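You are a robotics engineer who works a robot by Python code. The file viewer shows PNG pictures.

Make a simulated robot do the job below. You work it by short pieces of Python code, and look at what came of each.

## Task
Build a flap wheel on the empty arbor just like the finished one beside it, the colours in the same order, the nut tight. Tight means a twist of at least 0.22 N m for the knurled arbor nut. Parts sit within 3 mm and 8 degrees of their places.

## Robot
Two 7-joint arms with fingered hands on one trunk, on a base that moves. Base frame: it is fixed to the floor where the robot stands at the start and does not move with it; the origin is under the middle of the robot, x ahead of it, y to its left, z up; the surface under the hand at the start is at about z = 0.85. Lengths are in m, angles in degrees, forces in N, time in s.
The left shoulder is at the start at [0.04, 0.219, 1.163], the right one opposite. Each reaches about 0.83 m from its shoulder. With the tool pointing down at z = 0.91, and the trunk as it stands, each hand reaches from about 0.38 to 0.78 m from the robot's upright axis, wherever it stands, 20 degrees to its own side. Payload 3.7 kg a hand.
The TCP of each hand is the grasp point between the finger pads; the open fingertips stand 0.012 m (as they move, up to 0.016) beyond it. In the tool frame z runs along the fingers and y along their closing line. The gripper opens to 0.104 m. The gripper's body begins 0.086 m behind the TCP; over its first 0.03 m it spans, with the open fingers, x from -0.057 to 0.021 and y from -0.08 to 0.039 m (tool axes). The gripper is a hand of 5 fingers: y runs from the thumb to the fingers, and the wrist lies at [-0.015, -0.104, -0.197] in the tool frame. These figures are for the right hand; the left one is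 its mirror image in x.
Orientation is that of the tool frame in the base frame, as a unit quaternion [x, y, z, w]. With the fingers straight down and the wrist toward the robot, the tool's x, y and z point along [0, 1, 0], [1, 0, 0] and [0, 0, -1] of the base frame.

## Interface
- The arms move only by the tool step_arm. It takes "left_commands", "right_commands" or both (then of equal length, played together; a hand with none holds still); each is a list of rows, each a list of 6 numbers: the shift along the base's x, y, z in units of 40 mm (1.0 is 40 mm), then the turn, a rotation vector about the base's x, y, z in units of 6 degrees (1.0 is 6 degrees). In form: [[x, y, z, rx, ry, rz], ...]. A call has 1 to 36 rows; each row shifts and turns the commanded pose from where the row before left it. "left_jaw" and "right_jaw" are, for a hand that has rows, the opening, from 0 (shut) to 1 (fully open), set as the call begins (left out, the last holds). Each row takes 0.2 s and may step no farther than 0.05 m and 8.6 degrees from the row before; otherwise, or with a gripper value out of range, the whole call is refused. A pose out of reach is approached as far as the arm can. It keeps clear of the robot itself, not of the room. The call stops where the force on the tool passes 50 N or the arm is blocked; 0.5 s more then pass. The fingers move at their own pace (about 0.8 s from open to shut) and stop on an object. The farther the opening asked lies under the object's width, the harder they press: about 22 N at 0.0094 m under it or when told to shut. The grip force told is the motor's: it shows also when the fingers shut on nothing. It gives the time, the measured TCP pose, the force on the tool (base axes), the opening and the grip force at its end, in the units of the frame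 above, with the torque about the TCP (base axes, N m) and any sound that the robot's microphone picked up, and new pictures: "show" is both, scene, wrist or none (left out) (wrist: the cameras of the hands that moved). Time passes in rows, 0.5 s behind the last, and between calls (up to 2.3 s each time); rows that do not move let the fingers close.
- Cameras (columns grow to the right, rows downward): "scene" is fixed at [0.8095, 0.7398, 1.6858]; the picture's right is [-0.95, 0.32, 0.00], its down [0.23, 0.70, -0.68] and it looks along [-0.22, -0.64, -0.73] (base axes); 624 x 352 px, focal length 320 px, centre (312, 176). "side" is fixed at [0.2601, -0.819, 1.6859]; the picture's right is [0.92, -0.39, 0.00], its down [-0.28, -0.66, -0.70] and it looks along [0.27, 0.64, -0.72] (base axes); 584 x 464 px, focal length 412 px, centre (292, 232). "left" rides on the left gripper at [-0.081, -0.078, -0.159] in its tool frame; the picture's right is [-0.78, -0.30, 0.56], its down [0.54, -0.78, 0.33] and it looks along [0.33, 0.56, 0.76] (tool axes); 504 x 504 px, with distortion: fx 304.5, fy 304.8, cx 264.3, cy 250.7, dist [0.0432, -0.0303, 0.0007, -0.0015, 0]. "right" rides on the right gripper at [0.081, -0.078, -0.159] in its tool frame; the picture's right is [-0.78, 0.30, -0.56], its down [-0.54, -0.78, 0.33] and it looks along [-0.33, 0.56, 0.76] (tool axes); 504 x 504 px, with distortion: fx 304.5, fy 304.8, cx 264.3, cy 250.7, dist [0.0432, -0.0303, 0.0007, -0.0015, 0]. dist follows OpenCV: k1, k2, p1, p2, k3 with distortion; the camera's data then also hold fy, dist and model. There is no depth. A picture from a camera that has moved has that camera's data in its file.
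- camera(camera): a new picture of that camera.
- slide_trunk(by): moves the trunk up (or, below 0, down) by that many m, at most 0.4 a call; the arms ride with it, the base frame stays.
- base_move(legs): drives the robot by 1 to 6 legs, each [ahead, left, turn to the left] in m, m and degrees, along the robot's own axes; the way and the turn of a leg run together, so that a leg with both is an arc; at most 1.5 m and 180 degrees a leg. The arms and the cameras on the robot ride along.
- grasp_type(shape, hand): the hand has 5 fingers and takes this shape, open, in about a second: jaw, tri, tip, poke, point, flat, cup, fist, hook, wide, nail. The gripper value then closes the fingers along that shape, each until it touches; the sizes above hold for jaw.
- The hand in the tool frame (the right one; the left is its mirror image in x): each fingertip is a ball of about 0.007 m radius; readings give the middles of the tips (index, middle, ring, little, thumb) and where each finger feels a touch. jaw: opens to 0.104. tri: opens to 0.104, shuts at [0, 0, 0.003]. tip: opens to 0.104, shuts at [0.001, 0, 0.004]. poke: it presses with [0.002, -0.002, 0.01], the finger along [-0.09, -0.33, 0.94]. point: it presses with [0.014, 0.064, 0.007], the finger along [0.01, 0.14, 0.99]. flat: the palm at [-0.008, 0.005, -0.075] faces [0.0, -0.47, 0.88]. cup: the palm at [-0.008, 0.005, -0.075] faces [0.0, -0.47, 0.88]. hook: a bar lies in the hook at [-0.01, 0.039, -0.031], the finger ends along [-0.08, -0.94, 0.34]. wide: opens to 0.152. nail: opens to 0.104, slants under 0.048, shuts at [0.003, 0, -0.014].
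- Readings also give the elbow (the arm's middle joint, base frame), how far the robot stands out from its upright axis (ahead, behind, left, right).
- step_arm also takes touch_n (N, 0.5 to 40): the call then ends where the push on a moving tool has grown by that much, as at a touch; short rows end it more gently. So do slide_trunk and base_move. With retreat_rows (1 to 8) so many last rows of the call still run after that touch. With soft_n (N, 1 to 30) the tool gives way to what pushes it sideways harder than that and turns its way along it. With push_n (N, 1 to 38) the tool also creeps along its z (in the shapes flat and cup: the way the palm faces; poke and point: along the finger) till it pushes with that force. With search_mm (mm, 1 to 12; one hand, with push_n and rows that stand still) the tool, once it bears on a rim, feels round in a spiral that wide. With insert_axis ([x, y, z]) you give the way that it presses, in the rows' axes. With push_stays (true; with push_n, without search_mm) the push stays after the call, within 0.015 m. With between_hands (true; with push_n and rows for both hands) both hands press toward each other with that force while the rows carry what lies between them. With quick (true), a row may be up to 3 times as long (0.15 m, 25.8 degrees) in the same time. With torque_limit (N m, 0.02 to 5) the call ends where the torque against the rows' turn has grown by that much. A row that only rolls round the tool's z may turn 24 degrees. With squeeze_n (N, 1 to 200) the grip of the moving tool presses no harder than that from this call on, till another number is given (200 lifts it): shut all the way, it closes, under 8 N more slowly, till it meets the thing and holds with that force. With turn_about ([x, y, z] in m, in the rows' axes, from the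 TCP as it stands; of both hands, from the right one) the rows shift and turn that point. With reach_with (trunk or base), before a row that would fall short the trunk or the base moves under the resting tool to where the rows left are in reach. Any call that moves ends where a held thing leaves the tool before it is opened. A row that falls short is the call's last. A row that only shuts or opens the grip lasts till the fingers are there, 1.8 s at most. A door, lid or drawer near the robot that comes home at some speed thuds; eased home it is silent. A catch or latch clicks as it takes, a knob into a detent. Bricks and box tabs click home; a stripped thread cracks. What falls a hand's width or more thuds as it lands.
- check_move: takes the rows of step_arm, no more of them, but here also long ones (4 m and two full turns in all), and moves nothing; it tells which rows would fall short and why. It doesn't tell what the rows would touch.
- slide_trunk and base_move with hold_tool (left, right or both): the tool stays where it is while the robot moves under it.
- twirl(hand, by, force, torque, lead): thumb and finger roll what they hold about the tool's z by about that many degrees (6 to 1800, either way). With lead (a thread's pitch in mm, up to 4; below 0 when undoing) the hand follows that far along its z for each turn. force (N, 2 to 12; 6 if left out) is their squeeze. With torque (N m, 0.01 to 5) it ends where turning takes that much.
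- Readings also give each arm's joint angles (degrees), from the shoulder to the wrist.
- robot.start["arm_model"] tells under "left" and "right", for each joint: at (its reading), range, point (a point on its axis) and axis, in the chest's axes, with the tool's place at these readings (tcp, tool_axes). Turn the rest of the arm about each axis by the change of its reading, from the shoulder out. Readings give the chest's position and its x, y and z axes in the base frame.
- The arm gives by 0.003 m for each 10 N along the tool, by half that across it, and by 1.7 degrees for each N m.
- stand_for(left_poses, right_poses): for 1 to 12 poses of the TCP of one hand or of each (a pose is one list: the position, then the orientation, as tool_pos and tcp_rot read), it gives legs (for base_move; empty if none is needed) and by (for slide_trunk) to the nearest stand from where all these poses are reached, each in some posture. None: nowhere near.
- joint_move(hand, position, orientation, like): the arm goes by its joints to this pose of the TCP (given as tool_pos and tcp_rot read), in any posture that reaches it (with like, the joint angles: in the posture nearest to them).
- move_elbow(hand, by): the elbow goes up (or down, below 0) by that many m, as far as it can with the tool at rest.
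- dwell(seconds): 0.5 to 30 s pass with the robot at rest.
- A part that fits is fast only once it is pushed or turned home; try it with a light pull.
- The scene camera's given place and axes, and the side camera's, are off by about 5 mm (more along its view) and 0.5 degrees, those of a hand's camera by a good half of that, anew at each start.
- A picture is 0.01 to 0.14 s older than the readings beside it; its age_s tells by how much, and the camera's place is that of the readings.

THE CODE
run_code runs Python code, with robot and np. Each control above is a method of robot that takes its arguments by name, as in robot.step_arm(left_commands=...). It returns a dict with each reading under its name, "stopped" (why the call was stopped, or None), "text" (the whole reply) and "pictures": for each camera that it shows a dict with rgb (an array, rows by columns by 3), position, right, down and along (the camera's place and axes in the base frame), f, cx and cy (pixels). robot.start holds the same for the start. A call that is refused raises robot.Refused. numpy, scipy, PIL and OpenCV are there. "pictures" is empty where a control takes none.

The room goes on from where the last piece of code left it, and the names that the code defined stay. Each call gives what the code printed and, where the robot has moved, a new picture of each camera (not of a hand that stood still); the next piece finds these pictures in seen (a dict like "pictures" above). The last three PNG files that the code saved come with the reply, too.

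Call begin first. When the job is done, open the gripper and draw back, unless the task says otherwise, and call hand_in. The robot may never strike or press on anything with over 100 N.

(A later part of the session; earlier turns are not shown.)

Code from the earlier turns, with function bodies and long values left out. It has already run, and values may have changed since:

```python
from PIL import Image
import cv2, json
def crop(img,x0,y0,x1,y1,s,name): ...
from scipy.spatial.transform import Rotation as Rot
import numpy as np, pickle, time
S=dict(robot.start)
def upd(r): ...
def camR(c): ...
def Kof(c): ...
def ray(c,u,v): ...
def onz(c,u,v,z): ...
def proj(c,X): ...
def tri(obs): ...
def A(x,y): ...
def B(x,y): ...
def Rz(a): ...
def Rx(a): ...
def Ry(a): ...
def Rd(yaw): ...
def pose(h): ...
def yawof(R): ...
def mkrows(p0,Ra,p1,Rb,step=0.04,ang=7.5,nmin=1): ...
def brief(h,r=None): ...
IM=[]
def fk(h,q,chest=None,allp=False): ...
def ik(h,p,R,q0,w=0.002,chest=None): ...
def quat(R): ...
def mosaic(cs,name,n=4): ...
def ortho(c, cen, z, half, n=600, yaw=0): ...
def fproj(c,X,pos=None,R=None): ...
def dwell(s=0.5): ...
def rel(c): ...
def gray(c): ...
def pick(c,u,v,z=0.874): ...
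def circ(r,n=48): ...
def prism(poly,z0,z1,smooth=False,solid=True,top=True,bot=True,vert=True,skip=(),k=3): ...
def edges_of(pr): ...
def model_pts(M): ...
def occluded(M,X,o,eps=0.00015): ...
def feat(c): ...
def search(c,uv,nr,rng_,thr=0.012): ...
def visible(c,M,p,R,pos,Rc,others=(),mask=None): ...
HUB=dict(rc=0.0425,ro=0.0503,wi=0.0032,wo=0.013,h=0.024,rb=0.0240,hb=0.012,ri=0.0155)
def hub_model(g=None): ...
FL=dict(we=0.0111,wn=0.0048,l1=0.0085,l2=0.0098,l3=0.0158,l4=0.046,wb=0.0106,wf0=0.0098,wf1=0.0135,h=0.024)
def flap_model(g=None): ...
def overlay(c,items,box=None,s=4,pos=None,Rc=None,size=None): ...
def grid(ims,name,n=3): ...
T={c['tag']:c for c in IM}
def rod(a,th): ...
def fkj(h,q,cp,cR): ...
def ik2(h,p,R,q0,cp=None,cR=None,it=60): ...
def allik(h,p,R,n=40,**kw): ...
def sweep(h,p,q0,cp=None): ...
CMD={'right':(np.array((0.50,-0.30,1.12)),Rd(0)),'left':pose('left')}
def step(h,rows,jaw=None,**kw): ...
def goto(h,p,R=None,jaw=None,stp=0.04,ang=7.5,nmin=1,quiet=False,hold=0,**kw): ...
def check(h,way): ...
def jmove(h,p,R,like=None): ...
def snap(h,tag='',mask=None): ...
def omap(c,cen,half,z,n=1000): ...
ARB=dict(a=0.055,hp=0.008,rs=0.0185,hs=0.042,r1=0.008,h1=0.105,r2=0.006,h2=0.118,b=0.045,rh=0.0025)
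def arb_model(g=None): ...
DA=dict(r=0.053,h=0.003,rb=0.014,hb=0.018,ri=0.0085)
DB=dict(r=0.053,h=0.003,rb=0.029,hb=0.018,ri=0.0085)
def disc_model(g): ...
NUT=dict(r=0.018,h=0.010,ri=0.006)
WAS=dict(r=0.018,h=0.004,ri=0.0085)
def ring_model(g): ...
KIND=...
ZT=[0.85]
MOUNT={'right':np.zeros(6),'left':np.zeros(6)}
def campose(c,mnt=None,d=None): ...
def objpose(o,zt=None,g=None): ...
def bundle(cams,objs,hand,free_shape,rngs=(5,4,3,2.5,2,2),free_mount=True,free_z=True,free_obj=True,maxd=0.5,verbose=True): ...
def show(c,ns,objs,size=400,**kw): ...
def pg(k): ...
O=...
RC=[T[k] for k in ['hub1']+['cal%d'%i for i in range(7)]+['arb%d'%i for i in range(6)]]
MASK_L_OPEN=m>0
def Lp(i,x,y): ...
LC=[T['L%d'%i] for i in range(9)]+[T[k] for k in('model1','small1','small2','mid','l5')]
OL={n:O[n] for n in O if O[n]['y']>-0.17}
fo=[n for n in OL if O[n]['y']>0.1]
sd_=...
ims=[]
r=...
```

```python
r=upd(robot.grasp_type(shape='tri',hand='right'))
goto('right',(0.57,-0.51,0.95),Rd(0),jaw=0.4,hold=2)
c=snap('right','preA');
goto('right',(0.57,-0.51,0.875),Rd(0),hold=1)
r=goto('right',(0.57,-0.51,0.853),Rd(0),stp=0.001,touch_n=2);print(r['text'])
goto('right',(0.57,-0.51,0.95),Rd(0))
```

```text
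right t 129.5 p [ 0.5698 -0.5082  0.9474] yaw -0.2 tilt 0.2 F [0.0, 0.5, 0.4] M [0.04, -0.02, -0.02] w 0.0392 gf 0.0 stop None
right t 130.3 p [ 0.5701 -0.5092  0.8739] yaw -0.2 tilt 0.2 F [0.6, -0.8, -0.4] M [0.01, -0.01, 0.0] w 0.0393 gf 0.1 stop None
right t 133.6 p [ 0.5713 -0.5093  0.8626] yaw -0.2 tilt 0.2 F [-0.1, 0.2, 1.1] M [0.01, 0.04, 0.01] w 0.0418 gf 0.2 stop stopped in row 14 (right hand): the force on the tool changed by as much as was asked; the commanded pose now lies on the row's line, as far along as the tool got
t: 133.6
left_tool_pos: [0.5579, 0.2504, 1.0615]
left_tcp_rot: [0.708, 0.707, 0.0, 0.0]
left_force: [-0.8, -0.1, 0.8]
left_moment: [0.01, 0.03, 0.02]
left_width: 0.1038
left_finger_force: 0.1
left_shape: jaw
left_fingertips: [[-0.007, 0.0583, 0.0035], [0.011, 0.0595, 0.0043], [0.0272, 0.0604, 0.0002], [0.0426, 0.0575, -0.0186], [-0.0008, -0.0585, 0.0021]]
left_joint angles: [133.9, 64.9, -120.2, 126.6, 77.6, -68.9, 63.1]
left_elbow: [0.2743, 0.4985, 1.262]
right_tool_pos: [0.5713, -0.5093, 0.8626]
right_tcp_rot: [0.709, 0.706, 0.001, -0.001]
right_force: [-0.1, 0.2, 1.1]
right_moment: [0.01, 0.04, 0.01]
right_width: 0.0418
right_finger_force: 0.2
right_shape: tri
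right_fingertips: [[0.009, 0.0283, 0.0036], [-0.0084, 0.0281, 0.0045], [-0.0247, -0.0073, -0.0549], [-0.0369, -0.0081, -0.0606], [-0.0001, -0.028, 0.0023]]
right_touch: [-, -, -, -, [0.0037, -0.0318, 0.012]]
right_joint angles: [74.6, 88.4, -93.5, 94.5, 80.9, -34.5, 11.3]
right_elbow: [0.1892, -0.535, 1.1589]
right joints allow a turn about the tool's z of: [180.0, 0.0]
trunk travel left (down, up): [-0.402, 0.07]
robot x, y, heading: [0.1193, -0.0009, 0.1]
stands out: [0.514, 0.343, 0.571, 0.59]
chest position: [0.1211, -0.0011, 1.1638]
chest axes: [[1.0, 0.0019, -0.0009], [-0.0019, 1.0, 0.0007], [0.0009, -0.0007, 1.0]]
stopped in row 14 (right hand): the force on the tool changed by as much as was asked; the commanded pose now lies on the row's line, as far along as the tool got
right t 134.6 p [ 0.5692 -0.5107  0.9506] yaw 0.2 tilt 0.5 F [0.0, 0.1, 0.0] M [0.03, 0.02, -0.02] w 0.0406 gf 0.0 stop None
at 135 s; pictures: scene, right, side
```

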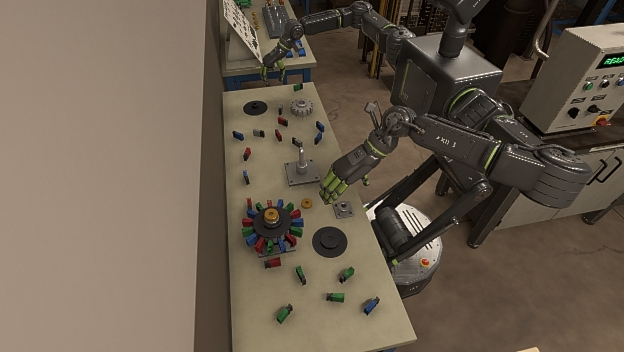

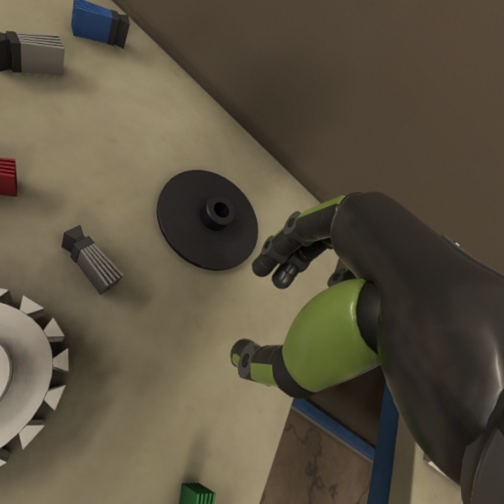

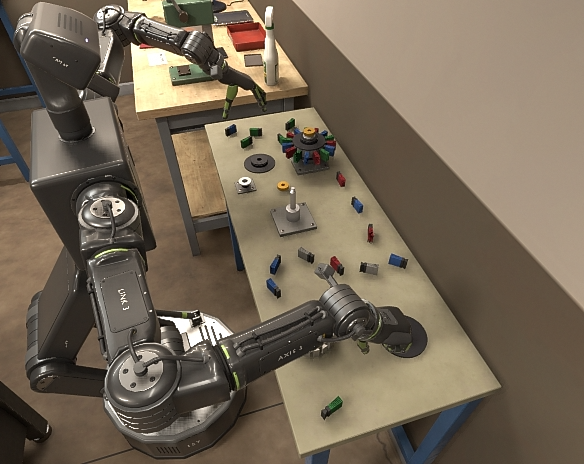

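```python
NOM={}
for h,sx in(('right',1),('left',-1)):
    cs=[c for c in IM if c['hand']==h]
    NOM[h]=(np.array([0.081*sx,-0.0782,-0.159]),Rot.from_matrix([x['tR'].T@camR(x) for x in cs]).mean().as_matrix())
    print(h,np.median([rel(x) for x in cs],0))
def camtool(h):
    p,R=NOM[h];m=MOUNT[h];return p+R@m[:3],R@cv2.Rodrigues(m[3:].copy())[0]
BODY={'right':[(330,215),(345,190),(385,187),(504,262),(504,504),(462,504),(410,455),(378,372),(335,392),(300,402),(272,385),(276,345),(290,305),(322,278),(326,240)],
      'left':[(207,220),(190,193),(150,192),(0,295),(0,504),(85,504),(130,450),(160,378),(205,398),(240,405),(264,388),(258,345),(245,312),(212,284),(212,245)]}
KN={'right':((340,218),(318,250),(290,368)),'left':((195,222),(216,254),(246,372))}
def handmask(c,tips=None):
    h=c['hand'];tips=np.array(S[h+'_fingertips']) if tips is None else tips
    m=np.zeros((504,504),np.uint8);cv2.fillPoly(m,[np.array(BODY[h])],1)
    pos,R=camtool(h);uv=fproj(c,tips,pos,R);sg=1 if h=='right' else -1
    def cap(a,b,r0,r1):
        for t in np.linspace(0,1,14): cv2.circle(m,tuple(int(round(x)) for x in a*(1-t)+np.array(b)*t),int(round(r0*(1-t)+r1*t)),1,-1)
    tp=tips[0];mid=fproj(c,np.array([tp[0]+0.004*sg,min(tp[1]+0.02,0.058),-0.035]),pos,R)[0]
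    cap(uv[0],mid,14,18);cap(mid,KN[h][0],18,22)
    for i in(1,2,3): cap(uv[i],KN[h][1],14,20)
    tp=tips[4];mid=fproj(c,np.array([tp[0]+0.006*sg,tp[1]-0.006,-0.016]),pos,R)[0]
    cap(uv[4],mid,17,21);cap(mid,KN[h][2],21,26)
    return m>0
_snap0=snap
def snap(h,tag='',mask=None):
    c=_snap0(h,tag,mask)
    if mask is None and h in('left','right'): c['tips']=np.array(S[h+'_fingertips']);c['mask']=handmask(c)
    return c
c=snap('right','preA2')
T['preA']['mask']=c['mask']
RC=RC+[T['afterdrive'],T['preA'],T['preA2']]
ZT[0]=0.8503;DA.update(hb=0.025,ri=0.0085,rb=0.014)
OR={n:O[n] for n in O if O[n]['y']<0.1}
sd_=bundle(RC,OR,'right',{'flap':list(FL),'hub':list(HUB),'arb':list(ARB),'da':list(DA)},rngs=(4,3,3,2.5,2,2,1.5,1.5),free_z=False)
sd_=bundle(LC,OL,'left',{'db':list(DB),'nut':list(NUT),'was':list(WAS)},rngs=(4,3,3,2.5,2,2),free_z=False,free_obj=fo,maxd=0.45)
print(MOUNT)
for k in KIND: print(k,{a:float(round(b*1000,2)) for a,b in KIND[k][1].items()})
for n,o in O.items(): print(n,round(o['x'],4),round(o['y'],4),round(o['yaw'],1))
grid([show(T['preA2'],['da'],O),show(T['cal2'],['da'],O),show(T['hub1'],['da'],O),cv2.resize(np.where(c['mask'][...,None],c['rgb']//2+60,c['rgb'])[130:430,160:460],(400,400))],'a.png',2)
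```

```text
right [ 0.0814 -0.0778 -0.1588]
left [-0.0798 -0.0783 -0.1585]
it 0 n 12946 med 0.703
it 7 n 12741 med 0.184
it 0 n 6246 med 0.599
it 5 n 6271 med 0.263
{'right': array([-0.0012, -0.0003,  0.0017, -0.0049, -0.0006,  0.0026]), 'left': array([-0.0009, -0.0026, -0.0001, -0.001 ,  0.0016, -0.0019])}
hub {'rc': 41.56, 'ro': 49.19, 'wi': 4.0, 'wo': 13.47, 'h': 29.17, 'rb': 23.05, 'hb': 12.28, 'ri': 15.2}
flap {'we': 11.12, 'wn': 4.81, 'l1': 9.37, 'l2': 9.32, 'l3': 15.47, 'l4': 44.8, 'wb': 10.78, 'wf0': 9.78, 'wf1': 13.12, 'h': 28.32}
arb {'a': 54.19, 'hp': 10.34, 'rs': 19.3, 'hs': 48.24, 'r1': 7.52, 'h1': 107.89, 'r2': 5.74, 'h2': 118.34, 'b': 44.04, 'rh': 2.42}
da {'r': 54.26, 'h': 3.54, 'rb': 14.31, 'hb': 22.81, 'ri': 8.04}
db {'r': 53.35, 'h': 2.11, 'rb': 28.41, 'hb': 17.54, 'ri': 7.73}
nut {'r': 17.77, 'h': 14.91, 'ri': 5.92}
was {'r': 19.83, 'h': 0.74, 'ri': 8.44}
hub 0.4809 -0.3946 4.9
arb 0.5924 -0.029 -6.2
da 0.6724 -0.4742 0.0
B1 0.4539 -0.2658 102.9
B2 0.4964 -0.1594 -134.2
Y1 0.5771 -0.198 119.7
R1 0.6272 -0.2648 96.7
R2 0.5724 -0.3044 -55.8
Y2 0.5809 -0.3901 -112.9
Y3 0.6772 -0.2684 -36.6
B3 0.7914 -0.3083 131.7
R3 0.7736 -0.1548 -119.1
B4 0.7856 -0.0356 -88.5
R4 0.8008 0.0912 -95.9
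G1 0.4263 -0.5642 14.6
B5 0.543 0.4748 24.2
G2 0.665 0.4264 158.4
G3 0.613 0.3967 -155.6
G4 0.7088 0.3711 -85.7
G5 0.7597 0.4216 31.3
R5 0.7986 0.2873 175.7
db 0.5968 0.2675 0.0
nut 0.6202 0.1148 -0.0
was 0.5136 0.1706 -0.0
at 135 s; pictures: a.png
```

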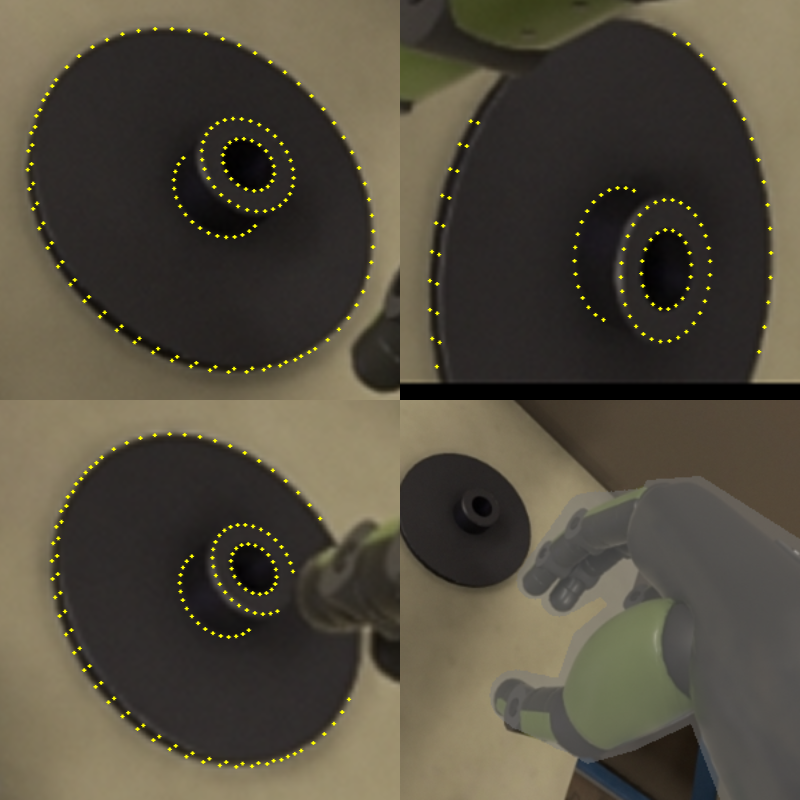

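```python
def fit6(c,M,p,R,pos,Rc,sp=(0.004,0.004,0.004),sr=(5,5,5),rngs=(6,5,4,3,2.5,2,1.5,1.5),others=(),mask=None,pivot=None):
    # priors in the frame of p (shift) and about the frame's axes (degrees)
    p0=p.copy();R0_=R.copy();LP=model_pts(M)[0];sig=np.r_[sp,np.radians(sr)];pv=np.zeros(3) if pivot is None else np.array(pivot)
    q0=p0+R0_@pv
    for rg in rngs:
        ok,uv,nr=visible(c,M,p,R,pos,Rc,others,mask);uv=uv[ok];nr=nr[ok]
        if ok.sum()<6: return p,R,dict(n=0,med=9,inl=0,sd=sig)
        off,st=search(c,uv,nr,rg);X=LP[ok]@R.T+p;q=p+R@pv
        G=np.stack([((fproj(c,X+e*1e-5,pos,Rc)-uv)*nr).sum(1)/1e-5 for e in np.eye(3)],1)
        J=np.c_[G,np.cross(X-q,G)];w=np.minimum(st/0.05,1)/(1+(off/(0.3*rg))**2)/0.6**2
        x=np.r_[q-q0,cv2.Rodrigues(R@R0_.T)[0][:,0]];H=J.T@(J*w[:,None])+np.diag(1/sig**2)
        dx=np.linalg.solve(H,J.T@(w*off)-x/sig**2);R=cv2.Rodrigues(dx[3:].copy())[0]@R;p=q+dx[:3]-R@pv
    g=st>0
    return p,R,dict(n=int(ok.sum()),med=round(float(np.median(np.abs(off[g]))),2) if g.any() else 9,inl=round(float(np.mean(g&(np.abs(off)<0.7))),2),sd=np.sqrt(np.diag(np.linalg.inv(H))))
def mdl(k): return KIND[k][0](KIND[k][1])
def refine(c,names):
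    cc=dict(c);sd=bundle([c],{n:O[n] for n in names},c['hand'],{},rngs=(5,4,3,2,2),free_mount=False,free_z=False,free_obj=False,verbose=False);return c['d']
def toolpose(c):  # tool pose that goes with the (corrected) camera pose
    pos,Rc=campose(c,None,c.get('d'));pc,Rt=camtool(c['hand']);R=Rc@Rt.T;return pos-R@pc,R
def tiltof(R): return np.degrees(np.arccos(np.clip(abs(R[2,2]),-1,1)))
a=O['da'];pA=np.array([a['x'],a['y'],0.8685]);RA=Rd(0)
pA=pA-RA@np.array([0,0.0008,0])
print(check('right',[(pA+[0,0,0.06],RA),(pA,RA)])['text'])
goto('right',pA+[0,0,0.06],RA,jaw=0.5,hold=1)
goto('right',pA+[0,0,0.02],RA,hold=2)
c=snap('right','A1');print(refine(c,['da','Y2','R2','Y3','B3'])*1000,toolpose(c)[0],CMD['right'][0])
Image.fromarray(show(c,['da'],O,size=800)).save('a.png')
```

```text
every row is in reach
right fingertips at the last pose, as now bent (base frame): [[0.7, -0.466, 0.864], [0.7, -0.483, 0.864], [0.665, -0.499, 0.923], [0.664, -0.511, 0.929], [0.643, -0.474, 0.865]]
right t 136.0 p [ 0.6713 -0.4727  0.927 ] yaw 0.3 tilt 0.4 F [0.0, -0.9, -0.3] M [0.01, 0.0, 0.0] w 0.049 gf 0.0 stop None
right t 136.9 p [ 0.6703 -0.4742  0.888 ] yaw 0.3 tilt 0.4 F [-0.1, 0.0, 0.0] M [0.0, -0.02, 0.01] w 0.0491 gf 0.0 stop None
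[ 0.8069  0.166   0.4482 -0.755   0.5141  1.0771] [ 0.6716 -0.4737  0.8873] [ 0.6716 -0.4742  0.8885]
at 137 s; pictures: scene, right, side, a.png
```

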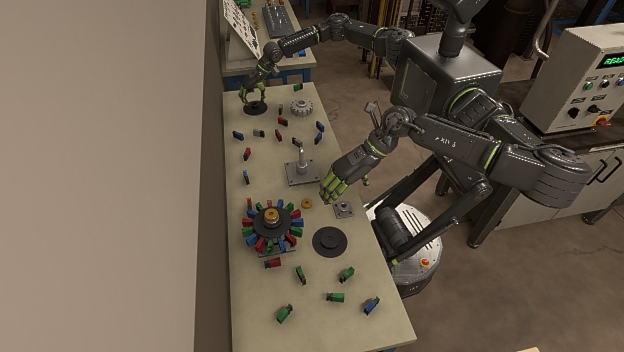

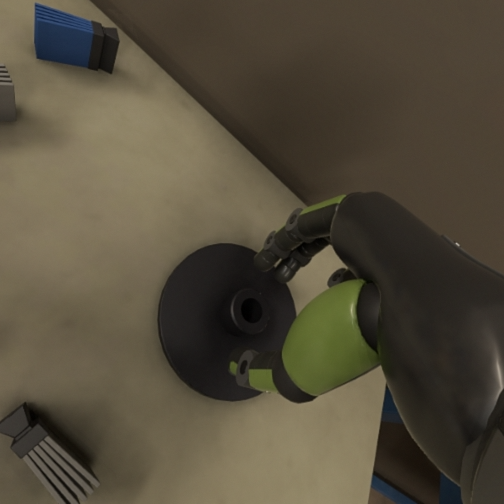

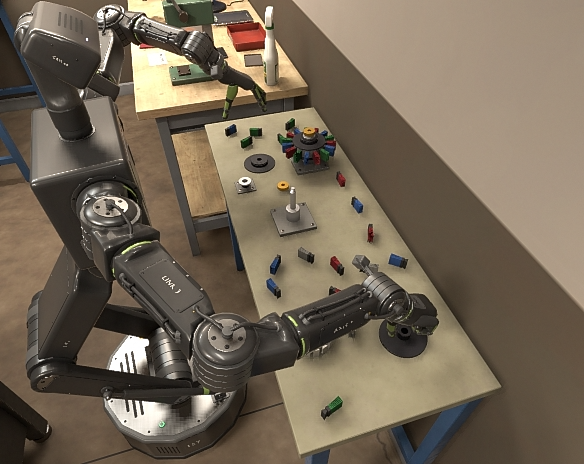

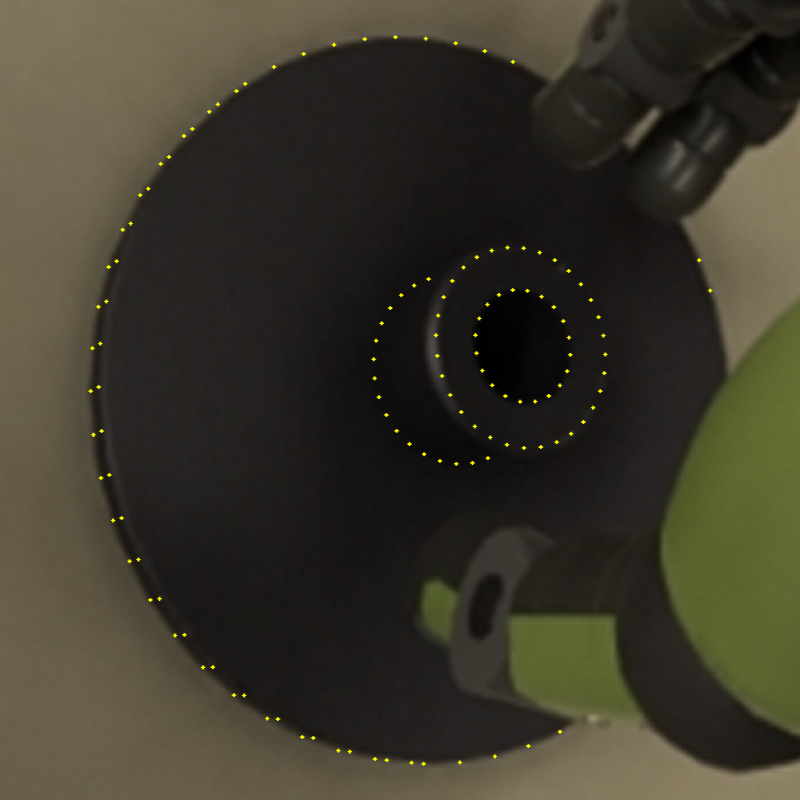

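```python
def inhand(c,kind,p,R,**kw):
    pos,Rc=camtool(c['hand']);p,R,info=fit6(c,mdl(kind),p,R,pos,Rc,**kw);return p,R,info
def showtool(c,kind,p,R,size=400):
    pos,Rc=camtool(c['hand']);return overlay(c,[(mdl(kind),p,R)],pos=pos,Rc=Rc,size=size)
goto('right',pA+[0,0,0.001],RA,stp=0.005,touch_n=4)
r=step('right',[[0]*6]*3,jaw=0.0,squeeze_n=14);brief('right');print(S['right_fingertips'],S.get('right_touch'))
pt,Rt=CMD['right'];po,Ro=objpose(O['da']);pin,Rin=Rt.T@(po-pt),Rt.T@Ro
goto('right',pA+[0,0,0.03],RA,stp=0.008)
goto('right',pA+[0,0,0.10],RA,hold=3);print(S['right_mean force'])
c=snap('right','A2');p1,R1,info=inhand(c,'da',pin,Rin,sr=(5,5,0.01));print(pin,p1,R1[:,2],info)
Image.fromarray(showtool(c,'da',p1,R1,800)).save('a.png')
```

```text
right t 138.1 p [ 0.6716 -0.4738  0.8684] yaw 0.3 tilt 0.4 F [0.4, -0.4, 0.2] M [-0.02, 0.0, -0.01] w 0.0491 gf 0.2 stop None
right t 140.0 p [ 0.6713 -0.4737  0.8684] yaw 0.2 tilt 0.4 F [-0.4, 1.0, 0.1] M [-0.01, -0.03, -0.04] w 0.0212 gf 11.5 stop None
[[0.0091, 0.017, 0.0044], [-0.0086, 0.0178, 0.0044], [-0.0246, -0.0067, -0.061], [-0.0359, -0.0082, -0.0665], [-0.0001, -0.0208, 0.0037]] [[0.0069, 0.013, 0.0032], [-0.0069, 0.0142, 0.0035], None, None, [-0.0006, -0.0143, 0.0035]]
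right t 141.2 p [ 0.6712 -0.4739  0.8973] yaw 0.2 tilt 0.5 F [0.8, 0.2, -5.2] M [-0.01, 0.01, 0.01] w 0.0202 gf 14.3 stop None
right t 142.5 p [ 0.671  -0.4743  0.9679] yaw 0.3 tilt 0.5 F [-0.1, 0.0, -4.5] M [0.0, -0.01, 0.02] w 0.0202 gf 13.8 stop None
[0.08, 0.03, -4.57]
[-0.      0.0008  0.0192] [-0.0016  0.0005  0.0187] [ 0.0481 -0.0261 -0.9985] {'n': 95, 'med': 0.37, 'inl': 0.63, 'sd': array([0.0001, 0.0001, 0.0004, 0.0075, 0.0092, 0.0002])}
at 143 s; pictures: scene, right, side, a.png
```

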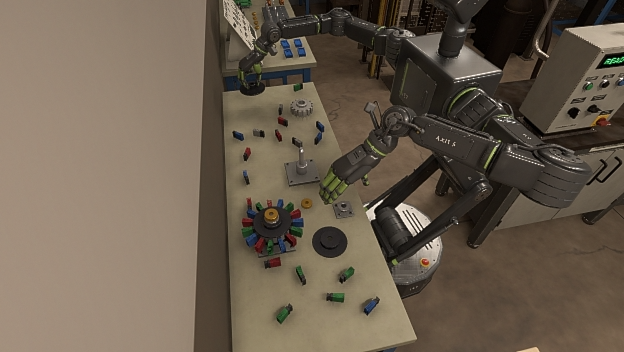

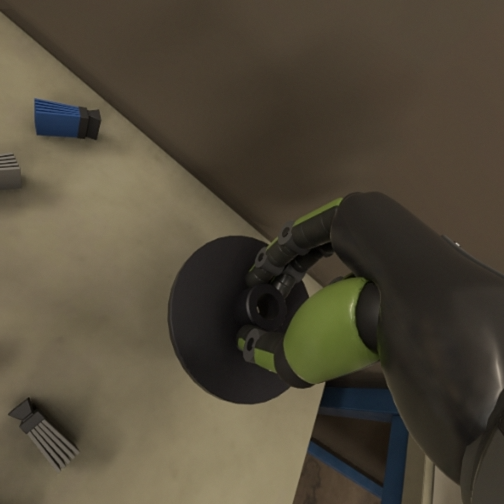

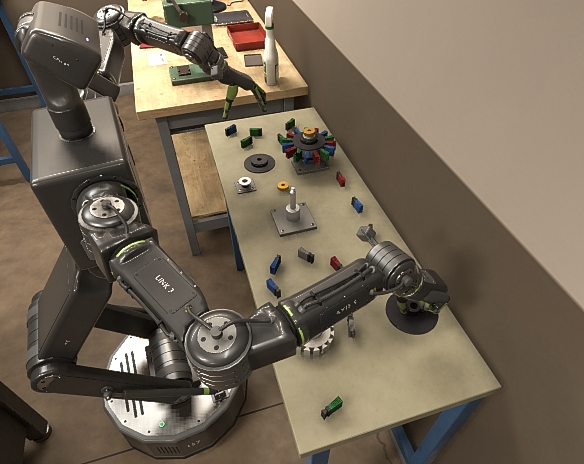

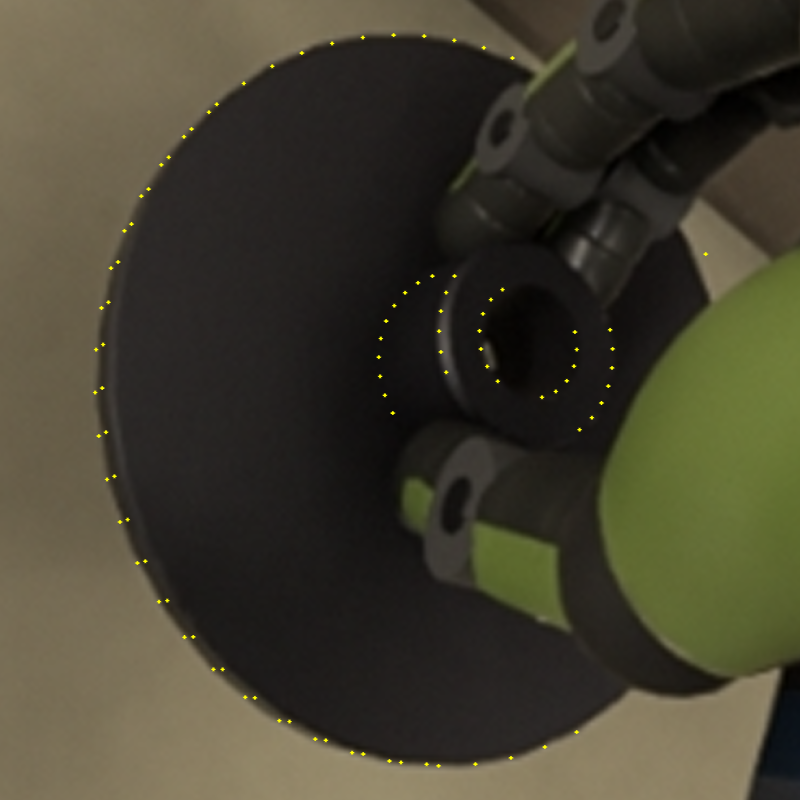

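```python
def bright(c,g=0.5):
    c2=dict(c);c2.pop('feat',None);c2['rgb']=(255*(c['rgb']/255.)**g).astype(np.uint8);return c2
cb=bright(c);cb['mask']=cv2.erode(c['mask'].astype(np.uint8),np.ones((7,7),np.uint8))>0
cb['feat']=cv2.GaussianBlur(np.log(c['rgb'].astype(np.float32)+12)/2,(0,0),0.6)
ims=[]
for ry in(0,3,-3):
    p1,R1,info=inhand(cb,'da',np.array([-0.0006,0.0004,0.0185]),Ry(ry)@Rin,sr=(3,3,0.01),sp=(0.001,0.001,0.002),pivot=(0,0,0.015),rngs=(4,3,3,2,2,1.5));print(p1,R1[:,2],info)
    ims.append(showtool(cb,'da',p1,R1,620))
grid(ims,'a.png',2)
```

```text
[-0.0014  0.0004  0.0191] [-0.0027  0.001  -1.    ] {'n': 106, 'med': 0.3, 'inl': 0.81, 'sd': array([0.0001, 0.0001, 0.0002, 0.0046, 0.0055, 0.0002])}
[-0.0014  0.0004  0.0191] [-0.0044  0.0005 -1.    ] {'n': 106, 'med': 0.3, 'inl': 0.8, 'sd': array([0.0001, 0.0001, 0.0002, 0.0045, 0.0054, 0.0002])}
[-0.0017  0.0006  0.019 ] [ 0.0485 -0.0175 -0.9987] {'n': 105, 'med': 0.4, 'inl': 0.68, 'sd': array([0.0001, 0.0001, 0.0003, 0.0059, 0.0076, 0.0002])}
at 143 s; pictures: a.png
```

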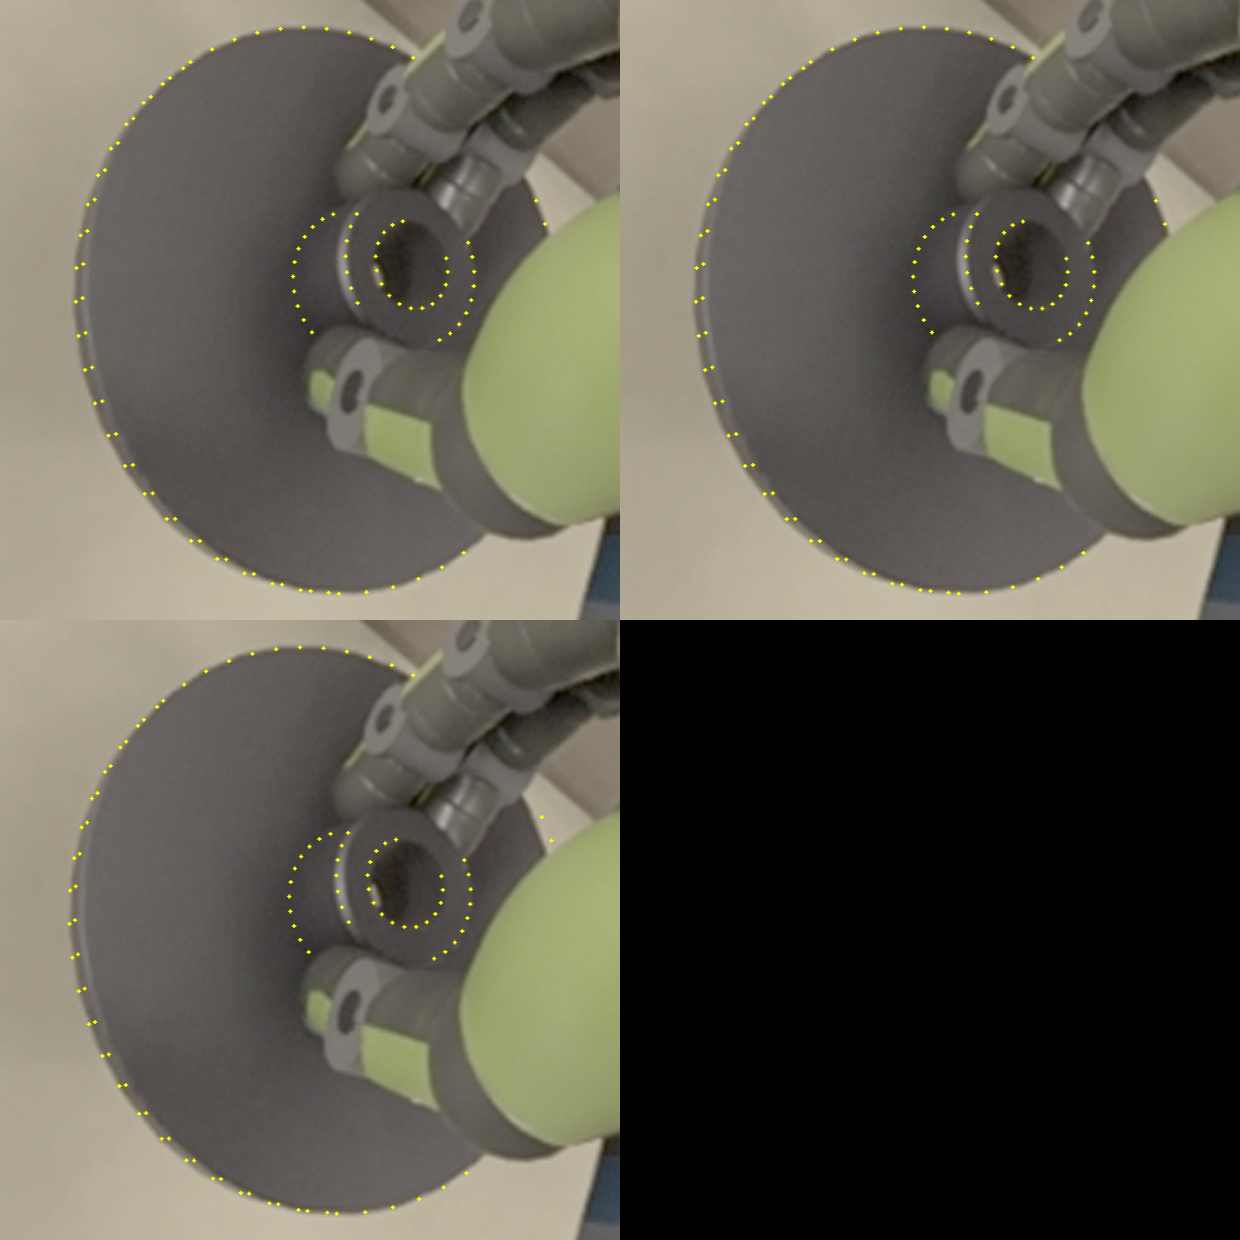

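```python
pinA=np.array([-0.0014,0.0004,0.0191])
AXY=np.array([O['arb']['x'],O['arb']['y']])
RA=Rd(20)
def above(pin,R,z): return np.r_[AXY,z]-R@pin
goto('right',(0.66,-0.44,1.04),Rd(0))
goto('right',above(pinA,RA,1.02),RA,stp=0.03,hold=1)
goto('right',above(pinA,RA,0.978),RA,stp=0.01,hold=3)
c=snap('right','A3')
def addheld(c,kind,p,R,grow=7):
    pos,Rc=camtool(c['hand']);m=c['mask'].astype(np.uint8)
    for pr in mdl(kind):
        X=np.vstack([np.c_[pr['poly'],np.full(len(pr['poly']),z)] for z in(pr['z0'],pr['z1'])])@R.T+p
        m2=np.zeros_like(m);cv2.fillConvexPoly(m2,cv2.convexHull(fproj(c,X,pos,Rc).round().astype(np.int32)),1);m|=cv2.dilate(m2,np.ones((grow,grow),np.uint8))
    c['hmask']=c['mask'];c['mask']=m>0
addheld(c,'da',pinA,Rin)
print(refine(c,['arb','B4','R4','Y1','R3','nut'])*1000);pt,Rt=toolpose(c);print(pt+Rt@pinA,AXY,Rt[:,2],CMD['right'][0],pt)
Image.fromarray(show(c,['arb','B4','R4','Y1','R3','nut'],O,size=900,box=(0,0,504,504))).save('a.png')
```

```text
right t 143.6 p [ 0.6586 -0.4392  1.041 ] yaw 0.3 tilt 0.3 F [-0.5, 0.2, -4.7] M [-0.02, 0.03, 0.0] w 0.0198 gf 13.3 stop None
right t 147.7 p [ 0.5905 -0.0282  1.0387] yaw 20.2 tilt 0.2 F [-0.5, 0.0, -5.1] M [0.02, 0.03, -0.01] w 0.0202 gf 13.7 stop None
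right t 149.4 p [ 0.5902 -0.0282  0.9955] yaw 20.2 tilt 0.2 F [0.1, 0.2, -5.8] M [-0.02, -0.03, -0.01] w 0.02 gf 14.5 stop None
[-0.3622  0.624  -0.9663  0.8638 -0.3466 -0.3379]
[ 0.5921 -0.0296  0.9759] [ 0.5924 -0.029 ] [-0.0002 -0.0021 -1.    ] [ 0.5915 -0.0278  0.9971] [ 0.5912 -0.0284  0.995 ]
at 149 s; pictures: scene, right, side, a.png
```

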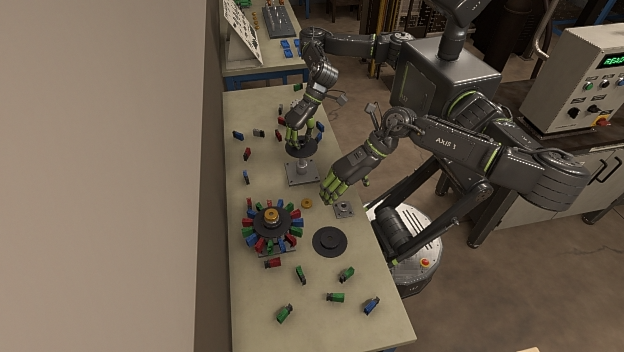

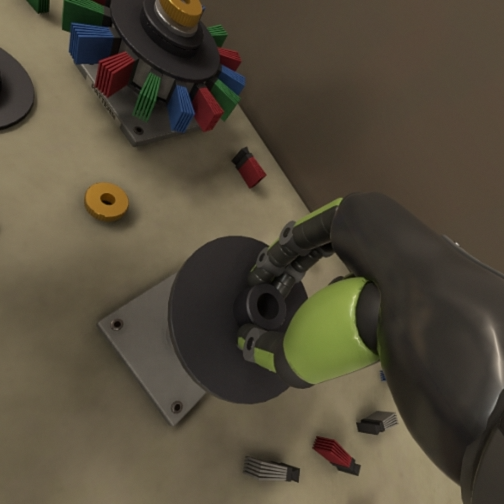

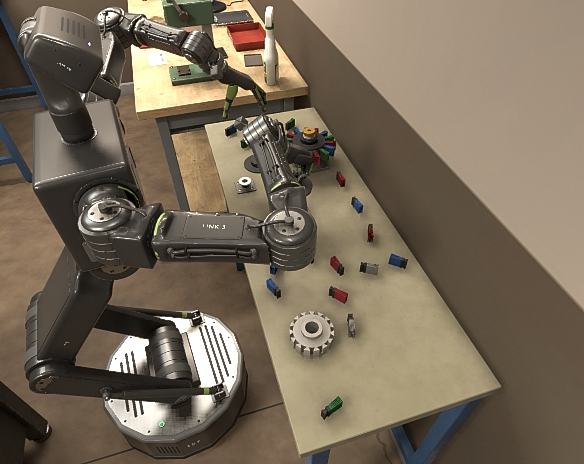

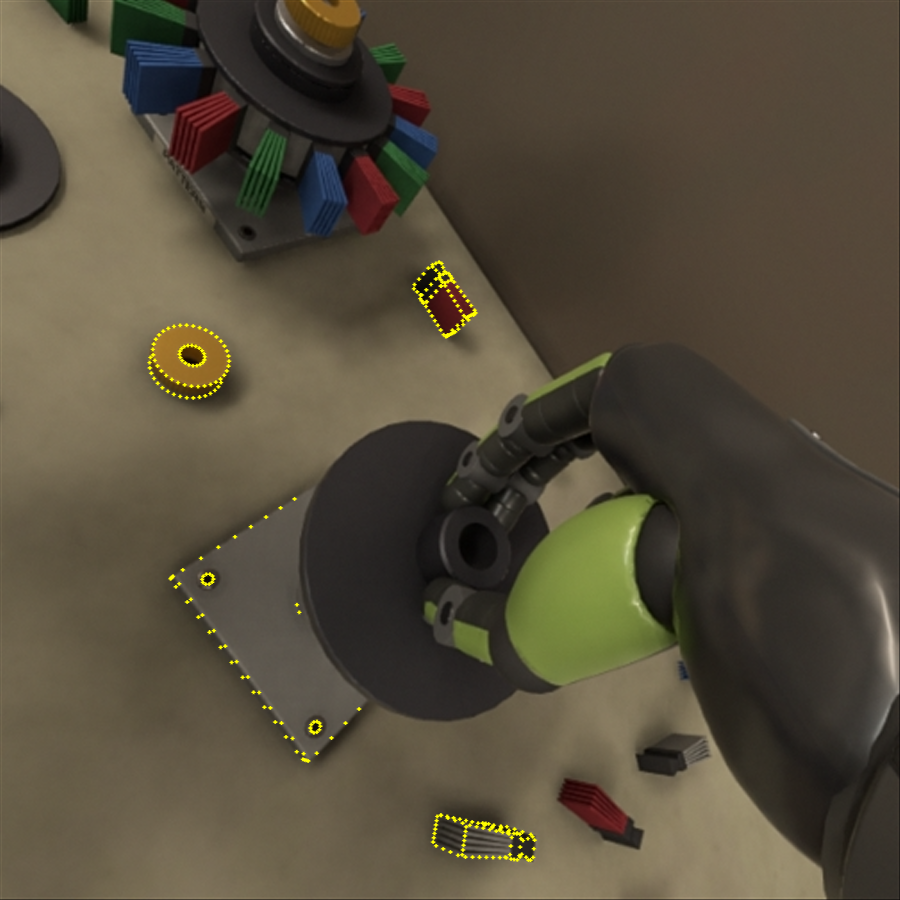

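```python
def shift(h,d,**kw): return goto(h,CMD[h][0]+np.array(d,float),None,**kw)
shift('right',(0.0003,0.0006,0),hold=1)
r=shift('right',(0,0,-0.035),stp=0.002,touch_n=4);print(S.get('right_touch'))
```

```text
right t 149.9 p [ 0.5921 -0.0279  0.9962] yaw 20.2 tilt 0.2 F [0.6, -0.6, -6.1] M [-0.02, 0.04, -0.01] w 0.02 gf 14.1 stop None
right t 154.0 p [ 0.5921 -0.0278  0.9636] yaw 20.2 tilt 0.2 F [1.0, -0.5, -4.8] M [0.01, 0.01, 0.01] w 0.02 gf 14.3 stop None
[[0.0058, 0.013, 0.0035], [-0.006, 0.0143, 0.004], None, None, [0.0001, -0.0143, 0.0033]]
at 154 s; pictures: scene, right, side
```

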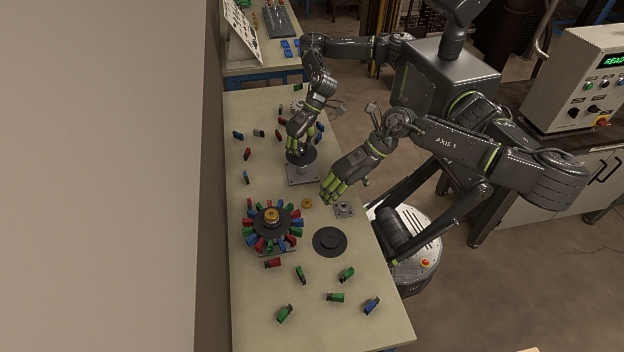

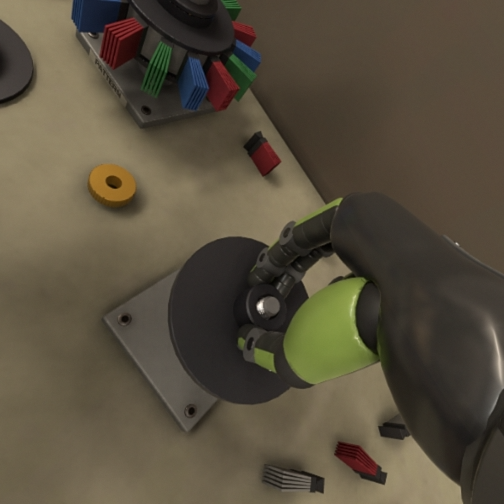

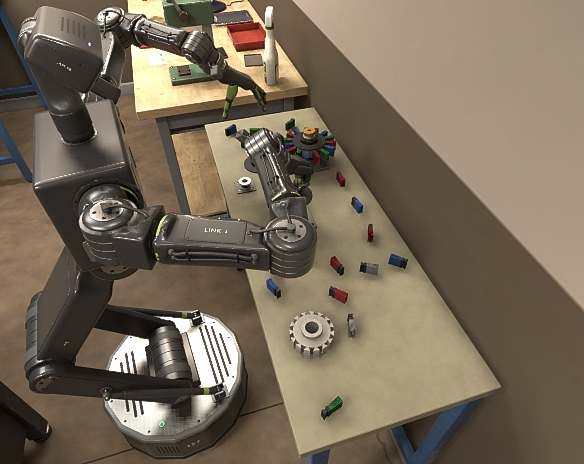

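```python
r=shift('right',(0,0,-0.05),stp=0.003,touch_n=5);print(S.get('right_touch'),S['right_fingertips'])
dwell(0.6);print(S['right_mean force'],S['right_tool_pos'])
```

```text
right t 157.9 p [ 0.5917 -0.0283  0.9193] yaw 20.2 tilt 0.2 F [0.1, -0.1, -2.3] M [0.03, -0.03, -0.01] w 0.021 gf 14.1 stop stopped in row 17 (right hand): the force on the tool changed by as much as was asked; the commanded pose now lies on the row's line, as far along as the tool got
[[0.0074, 0.0121, 0.0039], [-0.0064, 0.0142, 0.0029], None, None, [-0.0002, -0.0142, 0.0029]] [[0.0087, 0.0164, 0.0044], [-0.0091, 0.0183, 0.0027], [-0.0252, -0.0039, -0.0645], [-0.0368, -0.0049, -0.0708], [0.0001, -0.0187, 0.0036]]
[0.84, -1.21, -2.09] [0.5917, -0.0282, 0.9193]
at 159 s; pictures: scene, right, side
```

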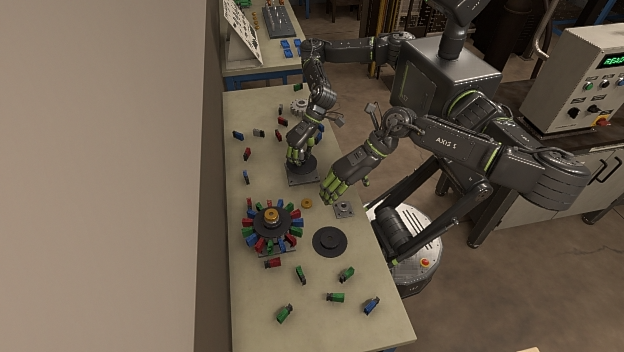

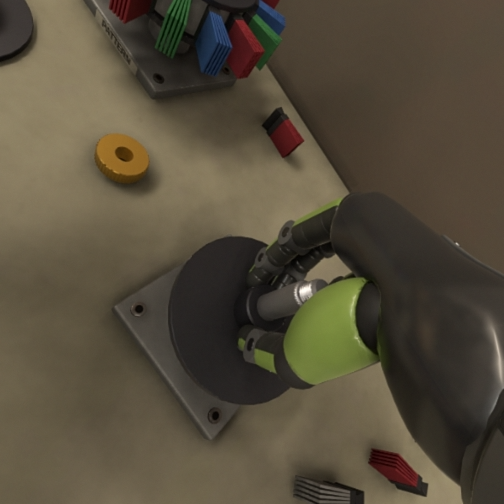

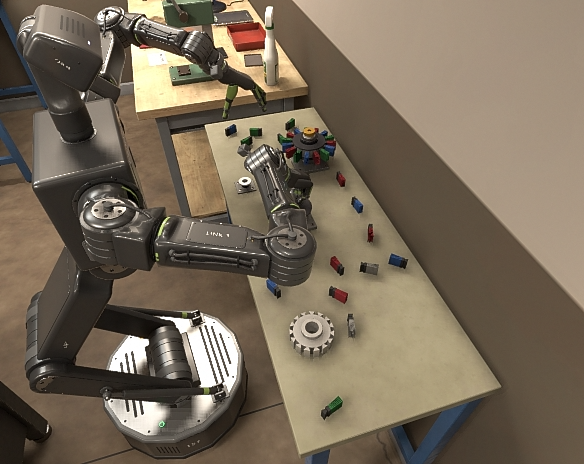

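```python
step('right',[[0]*6]*3,jaw=0.5)
shift('right',(0,0,0.075),stp=0.015,touch_n=8)
goto('right',(0.60,-0.10,1.0),Rd(20),hold=2)
c=snap('right','A4')
O['da'].update(x=AXY[0],y=AXY[1],dz=0.0495,freez=True)
def occl_mask(c,names,grow=5):
    pos,Rc=campose(c,None,c.get('d'));m=np.zeros((504,504),np.uint8)
    for n in names:
        p,R=objpose(O[n])
        for pr in mdl(O[n]['kind']):
            X=np.vstack([np.c_[pr['poly'],np.full(len(pr['poly']),z)] for z in(pr['z0'],pr['z1'])])@R.T+p
            cv2.fillConvexPoly(m,cv2.convexHull(fproj(c,X,pos,Rc).round().astype(np.int32)),1)
    return cv2.dilate(m,np.ones((grow,grow),np.uint8))>0
hm=c['mask'];c['mask']=hm|occl_mask(c,['da']);refine(c,['arb','B4','R4','Y1','R3','nut','B2','R1']);c['mask']=hm
pos,Rc=campose(c,None,c['d']);p1,R1,info=fit6(c,mdl('da'),*objpose(O['da']),pos,Rc,sp=(0.001,0.001,0.004),sr=(1,1,0.01));print(p1,R1[:,2],info)
Image.fromarray(overlay(c,[(mdl('da'),p1,R1)],pos=pos,Rc=Rc,size=700)).save('a.png')
```

```text
right t 163.6 p [ 0.5926 -0.0284  0.9952] yaw 20.2 tilt 0.2 F [-1.2, -0.6, -0.4] M [-0.01, 0.01, -0.02] w 0.0518 gf 0.1 stop None
right t 164.6 p [ 0.5995 -0.0997  0.999 ] yaw 20.2 tilt 0.2 F [0.4, -0.6, 0.4] M [0.01, 0.01, 0.01] w 0.0518 gf 0.0 stop None
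[ 0.5929 -0.0289  0.8986] [-0.0181 -0.0054  0.9998] {'n': 149, 'med': 0.26, 'inl': 0.76, 'sd': array([0.0001, 0.0001, 0.0003, 0.0052, 0.005 , 0.0002])}
at 165 s; pictures: scene, right, side, a.png
```

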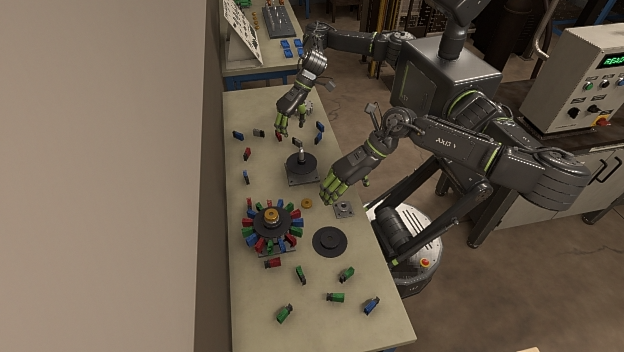

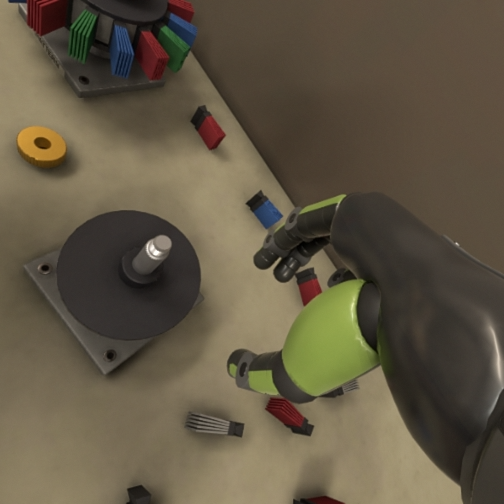

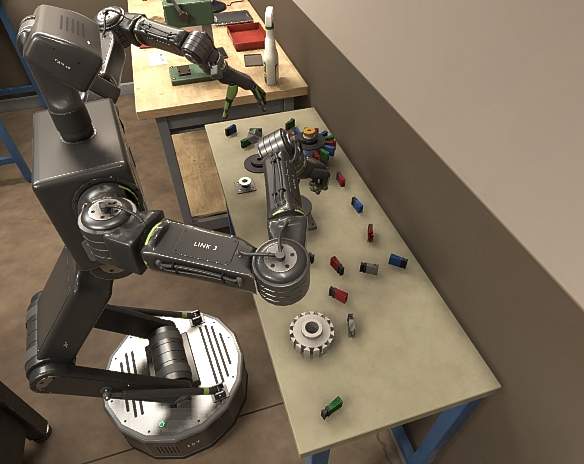

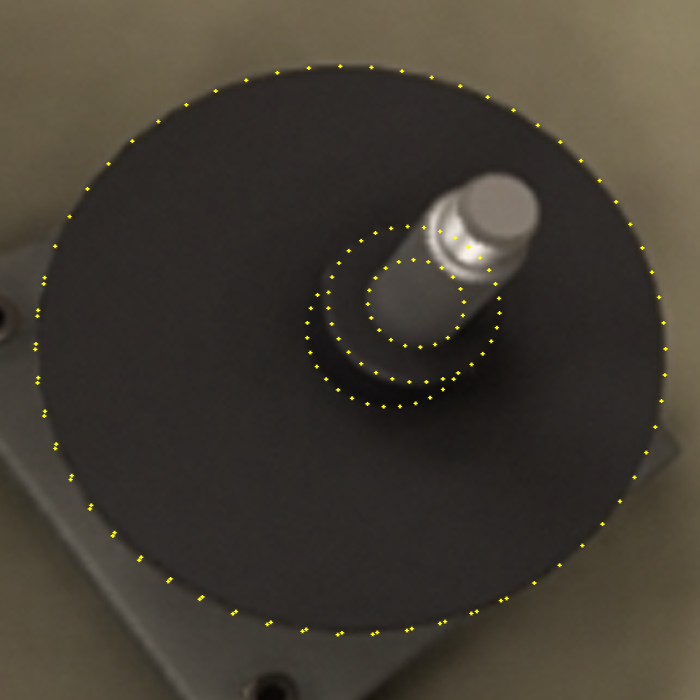

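```python
O['da']['dz']=0.0492
PAT=dict(r0=0.0425,z0=0.053,zc=0.0825,zb=0.100,zw=0.104,zn0=0.112,zn=0.122,rcov=0.0535,hc=0.004)
def pat_model(g=None):
    g=g or PAT;M=[]
    for i in range(15):
        R2=Rz(24*i)[:2,:2];f=flap_model()[2]
        M.append(prism((f['poly']+[g['r0'],0])@R2.T,g['z0'],g['z0']+FL['h'],skip=(3,),k=4))
    M+=[prism(circ(0.049,30),g['z0'],g['zc'],True,top=False,bot=False,vert=False),prism(circ(g['rcov'],60),g['zc'],g['zc']+g['hc'],True),prism(circ(DB['rb'],32),g['zc']+g['hc'],g['zb'],True),prism(circ(WAS['r'],30),g['zb'],g['zw'],True),prism(circ(NUT['r'],30),g['zn0'],g['zn'],True),prism(circ(NUT['ri'],14),g['zn0'],g['zn'],True,solid=False,bot=False)]
    return M
KIND['pat']=(pat_model,PAT)
Image.fromarray(omap(T['arb5'],(0.748,0.206),0.11,0.93,800)).save('a.png')
```

```text
at 165 s; pictures: a.png
```

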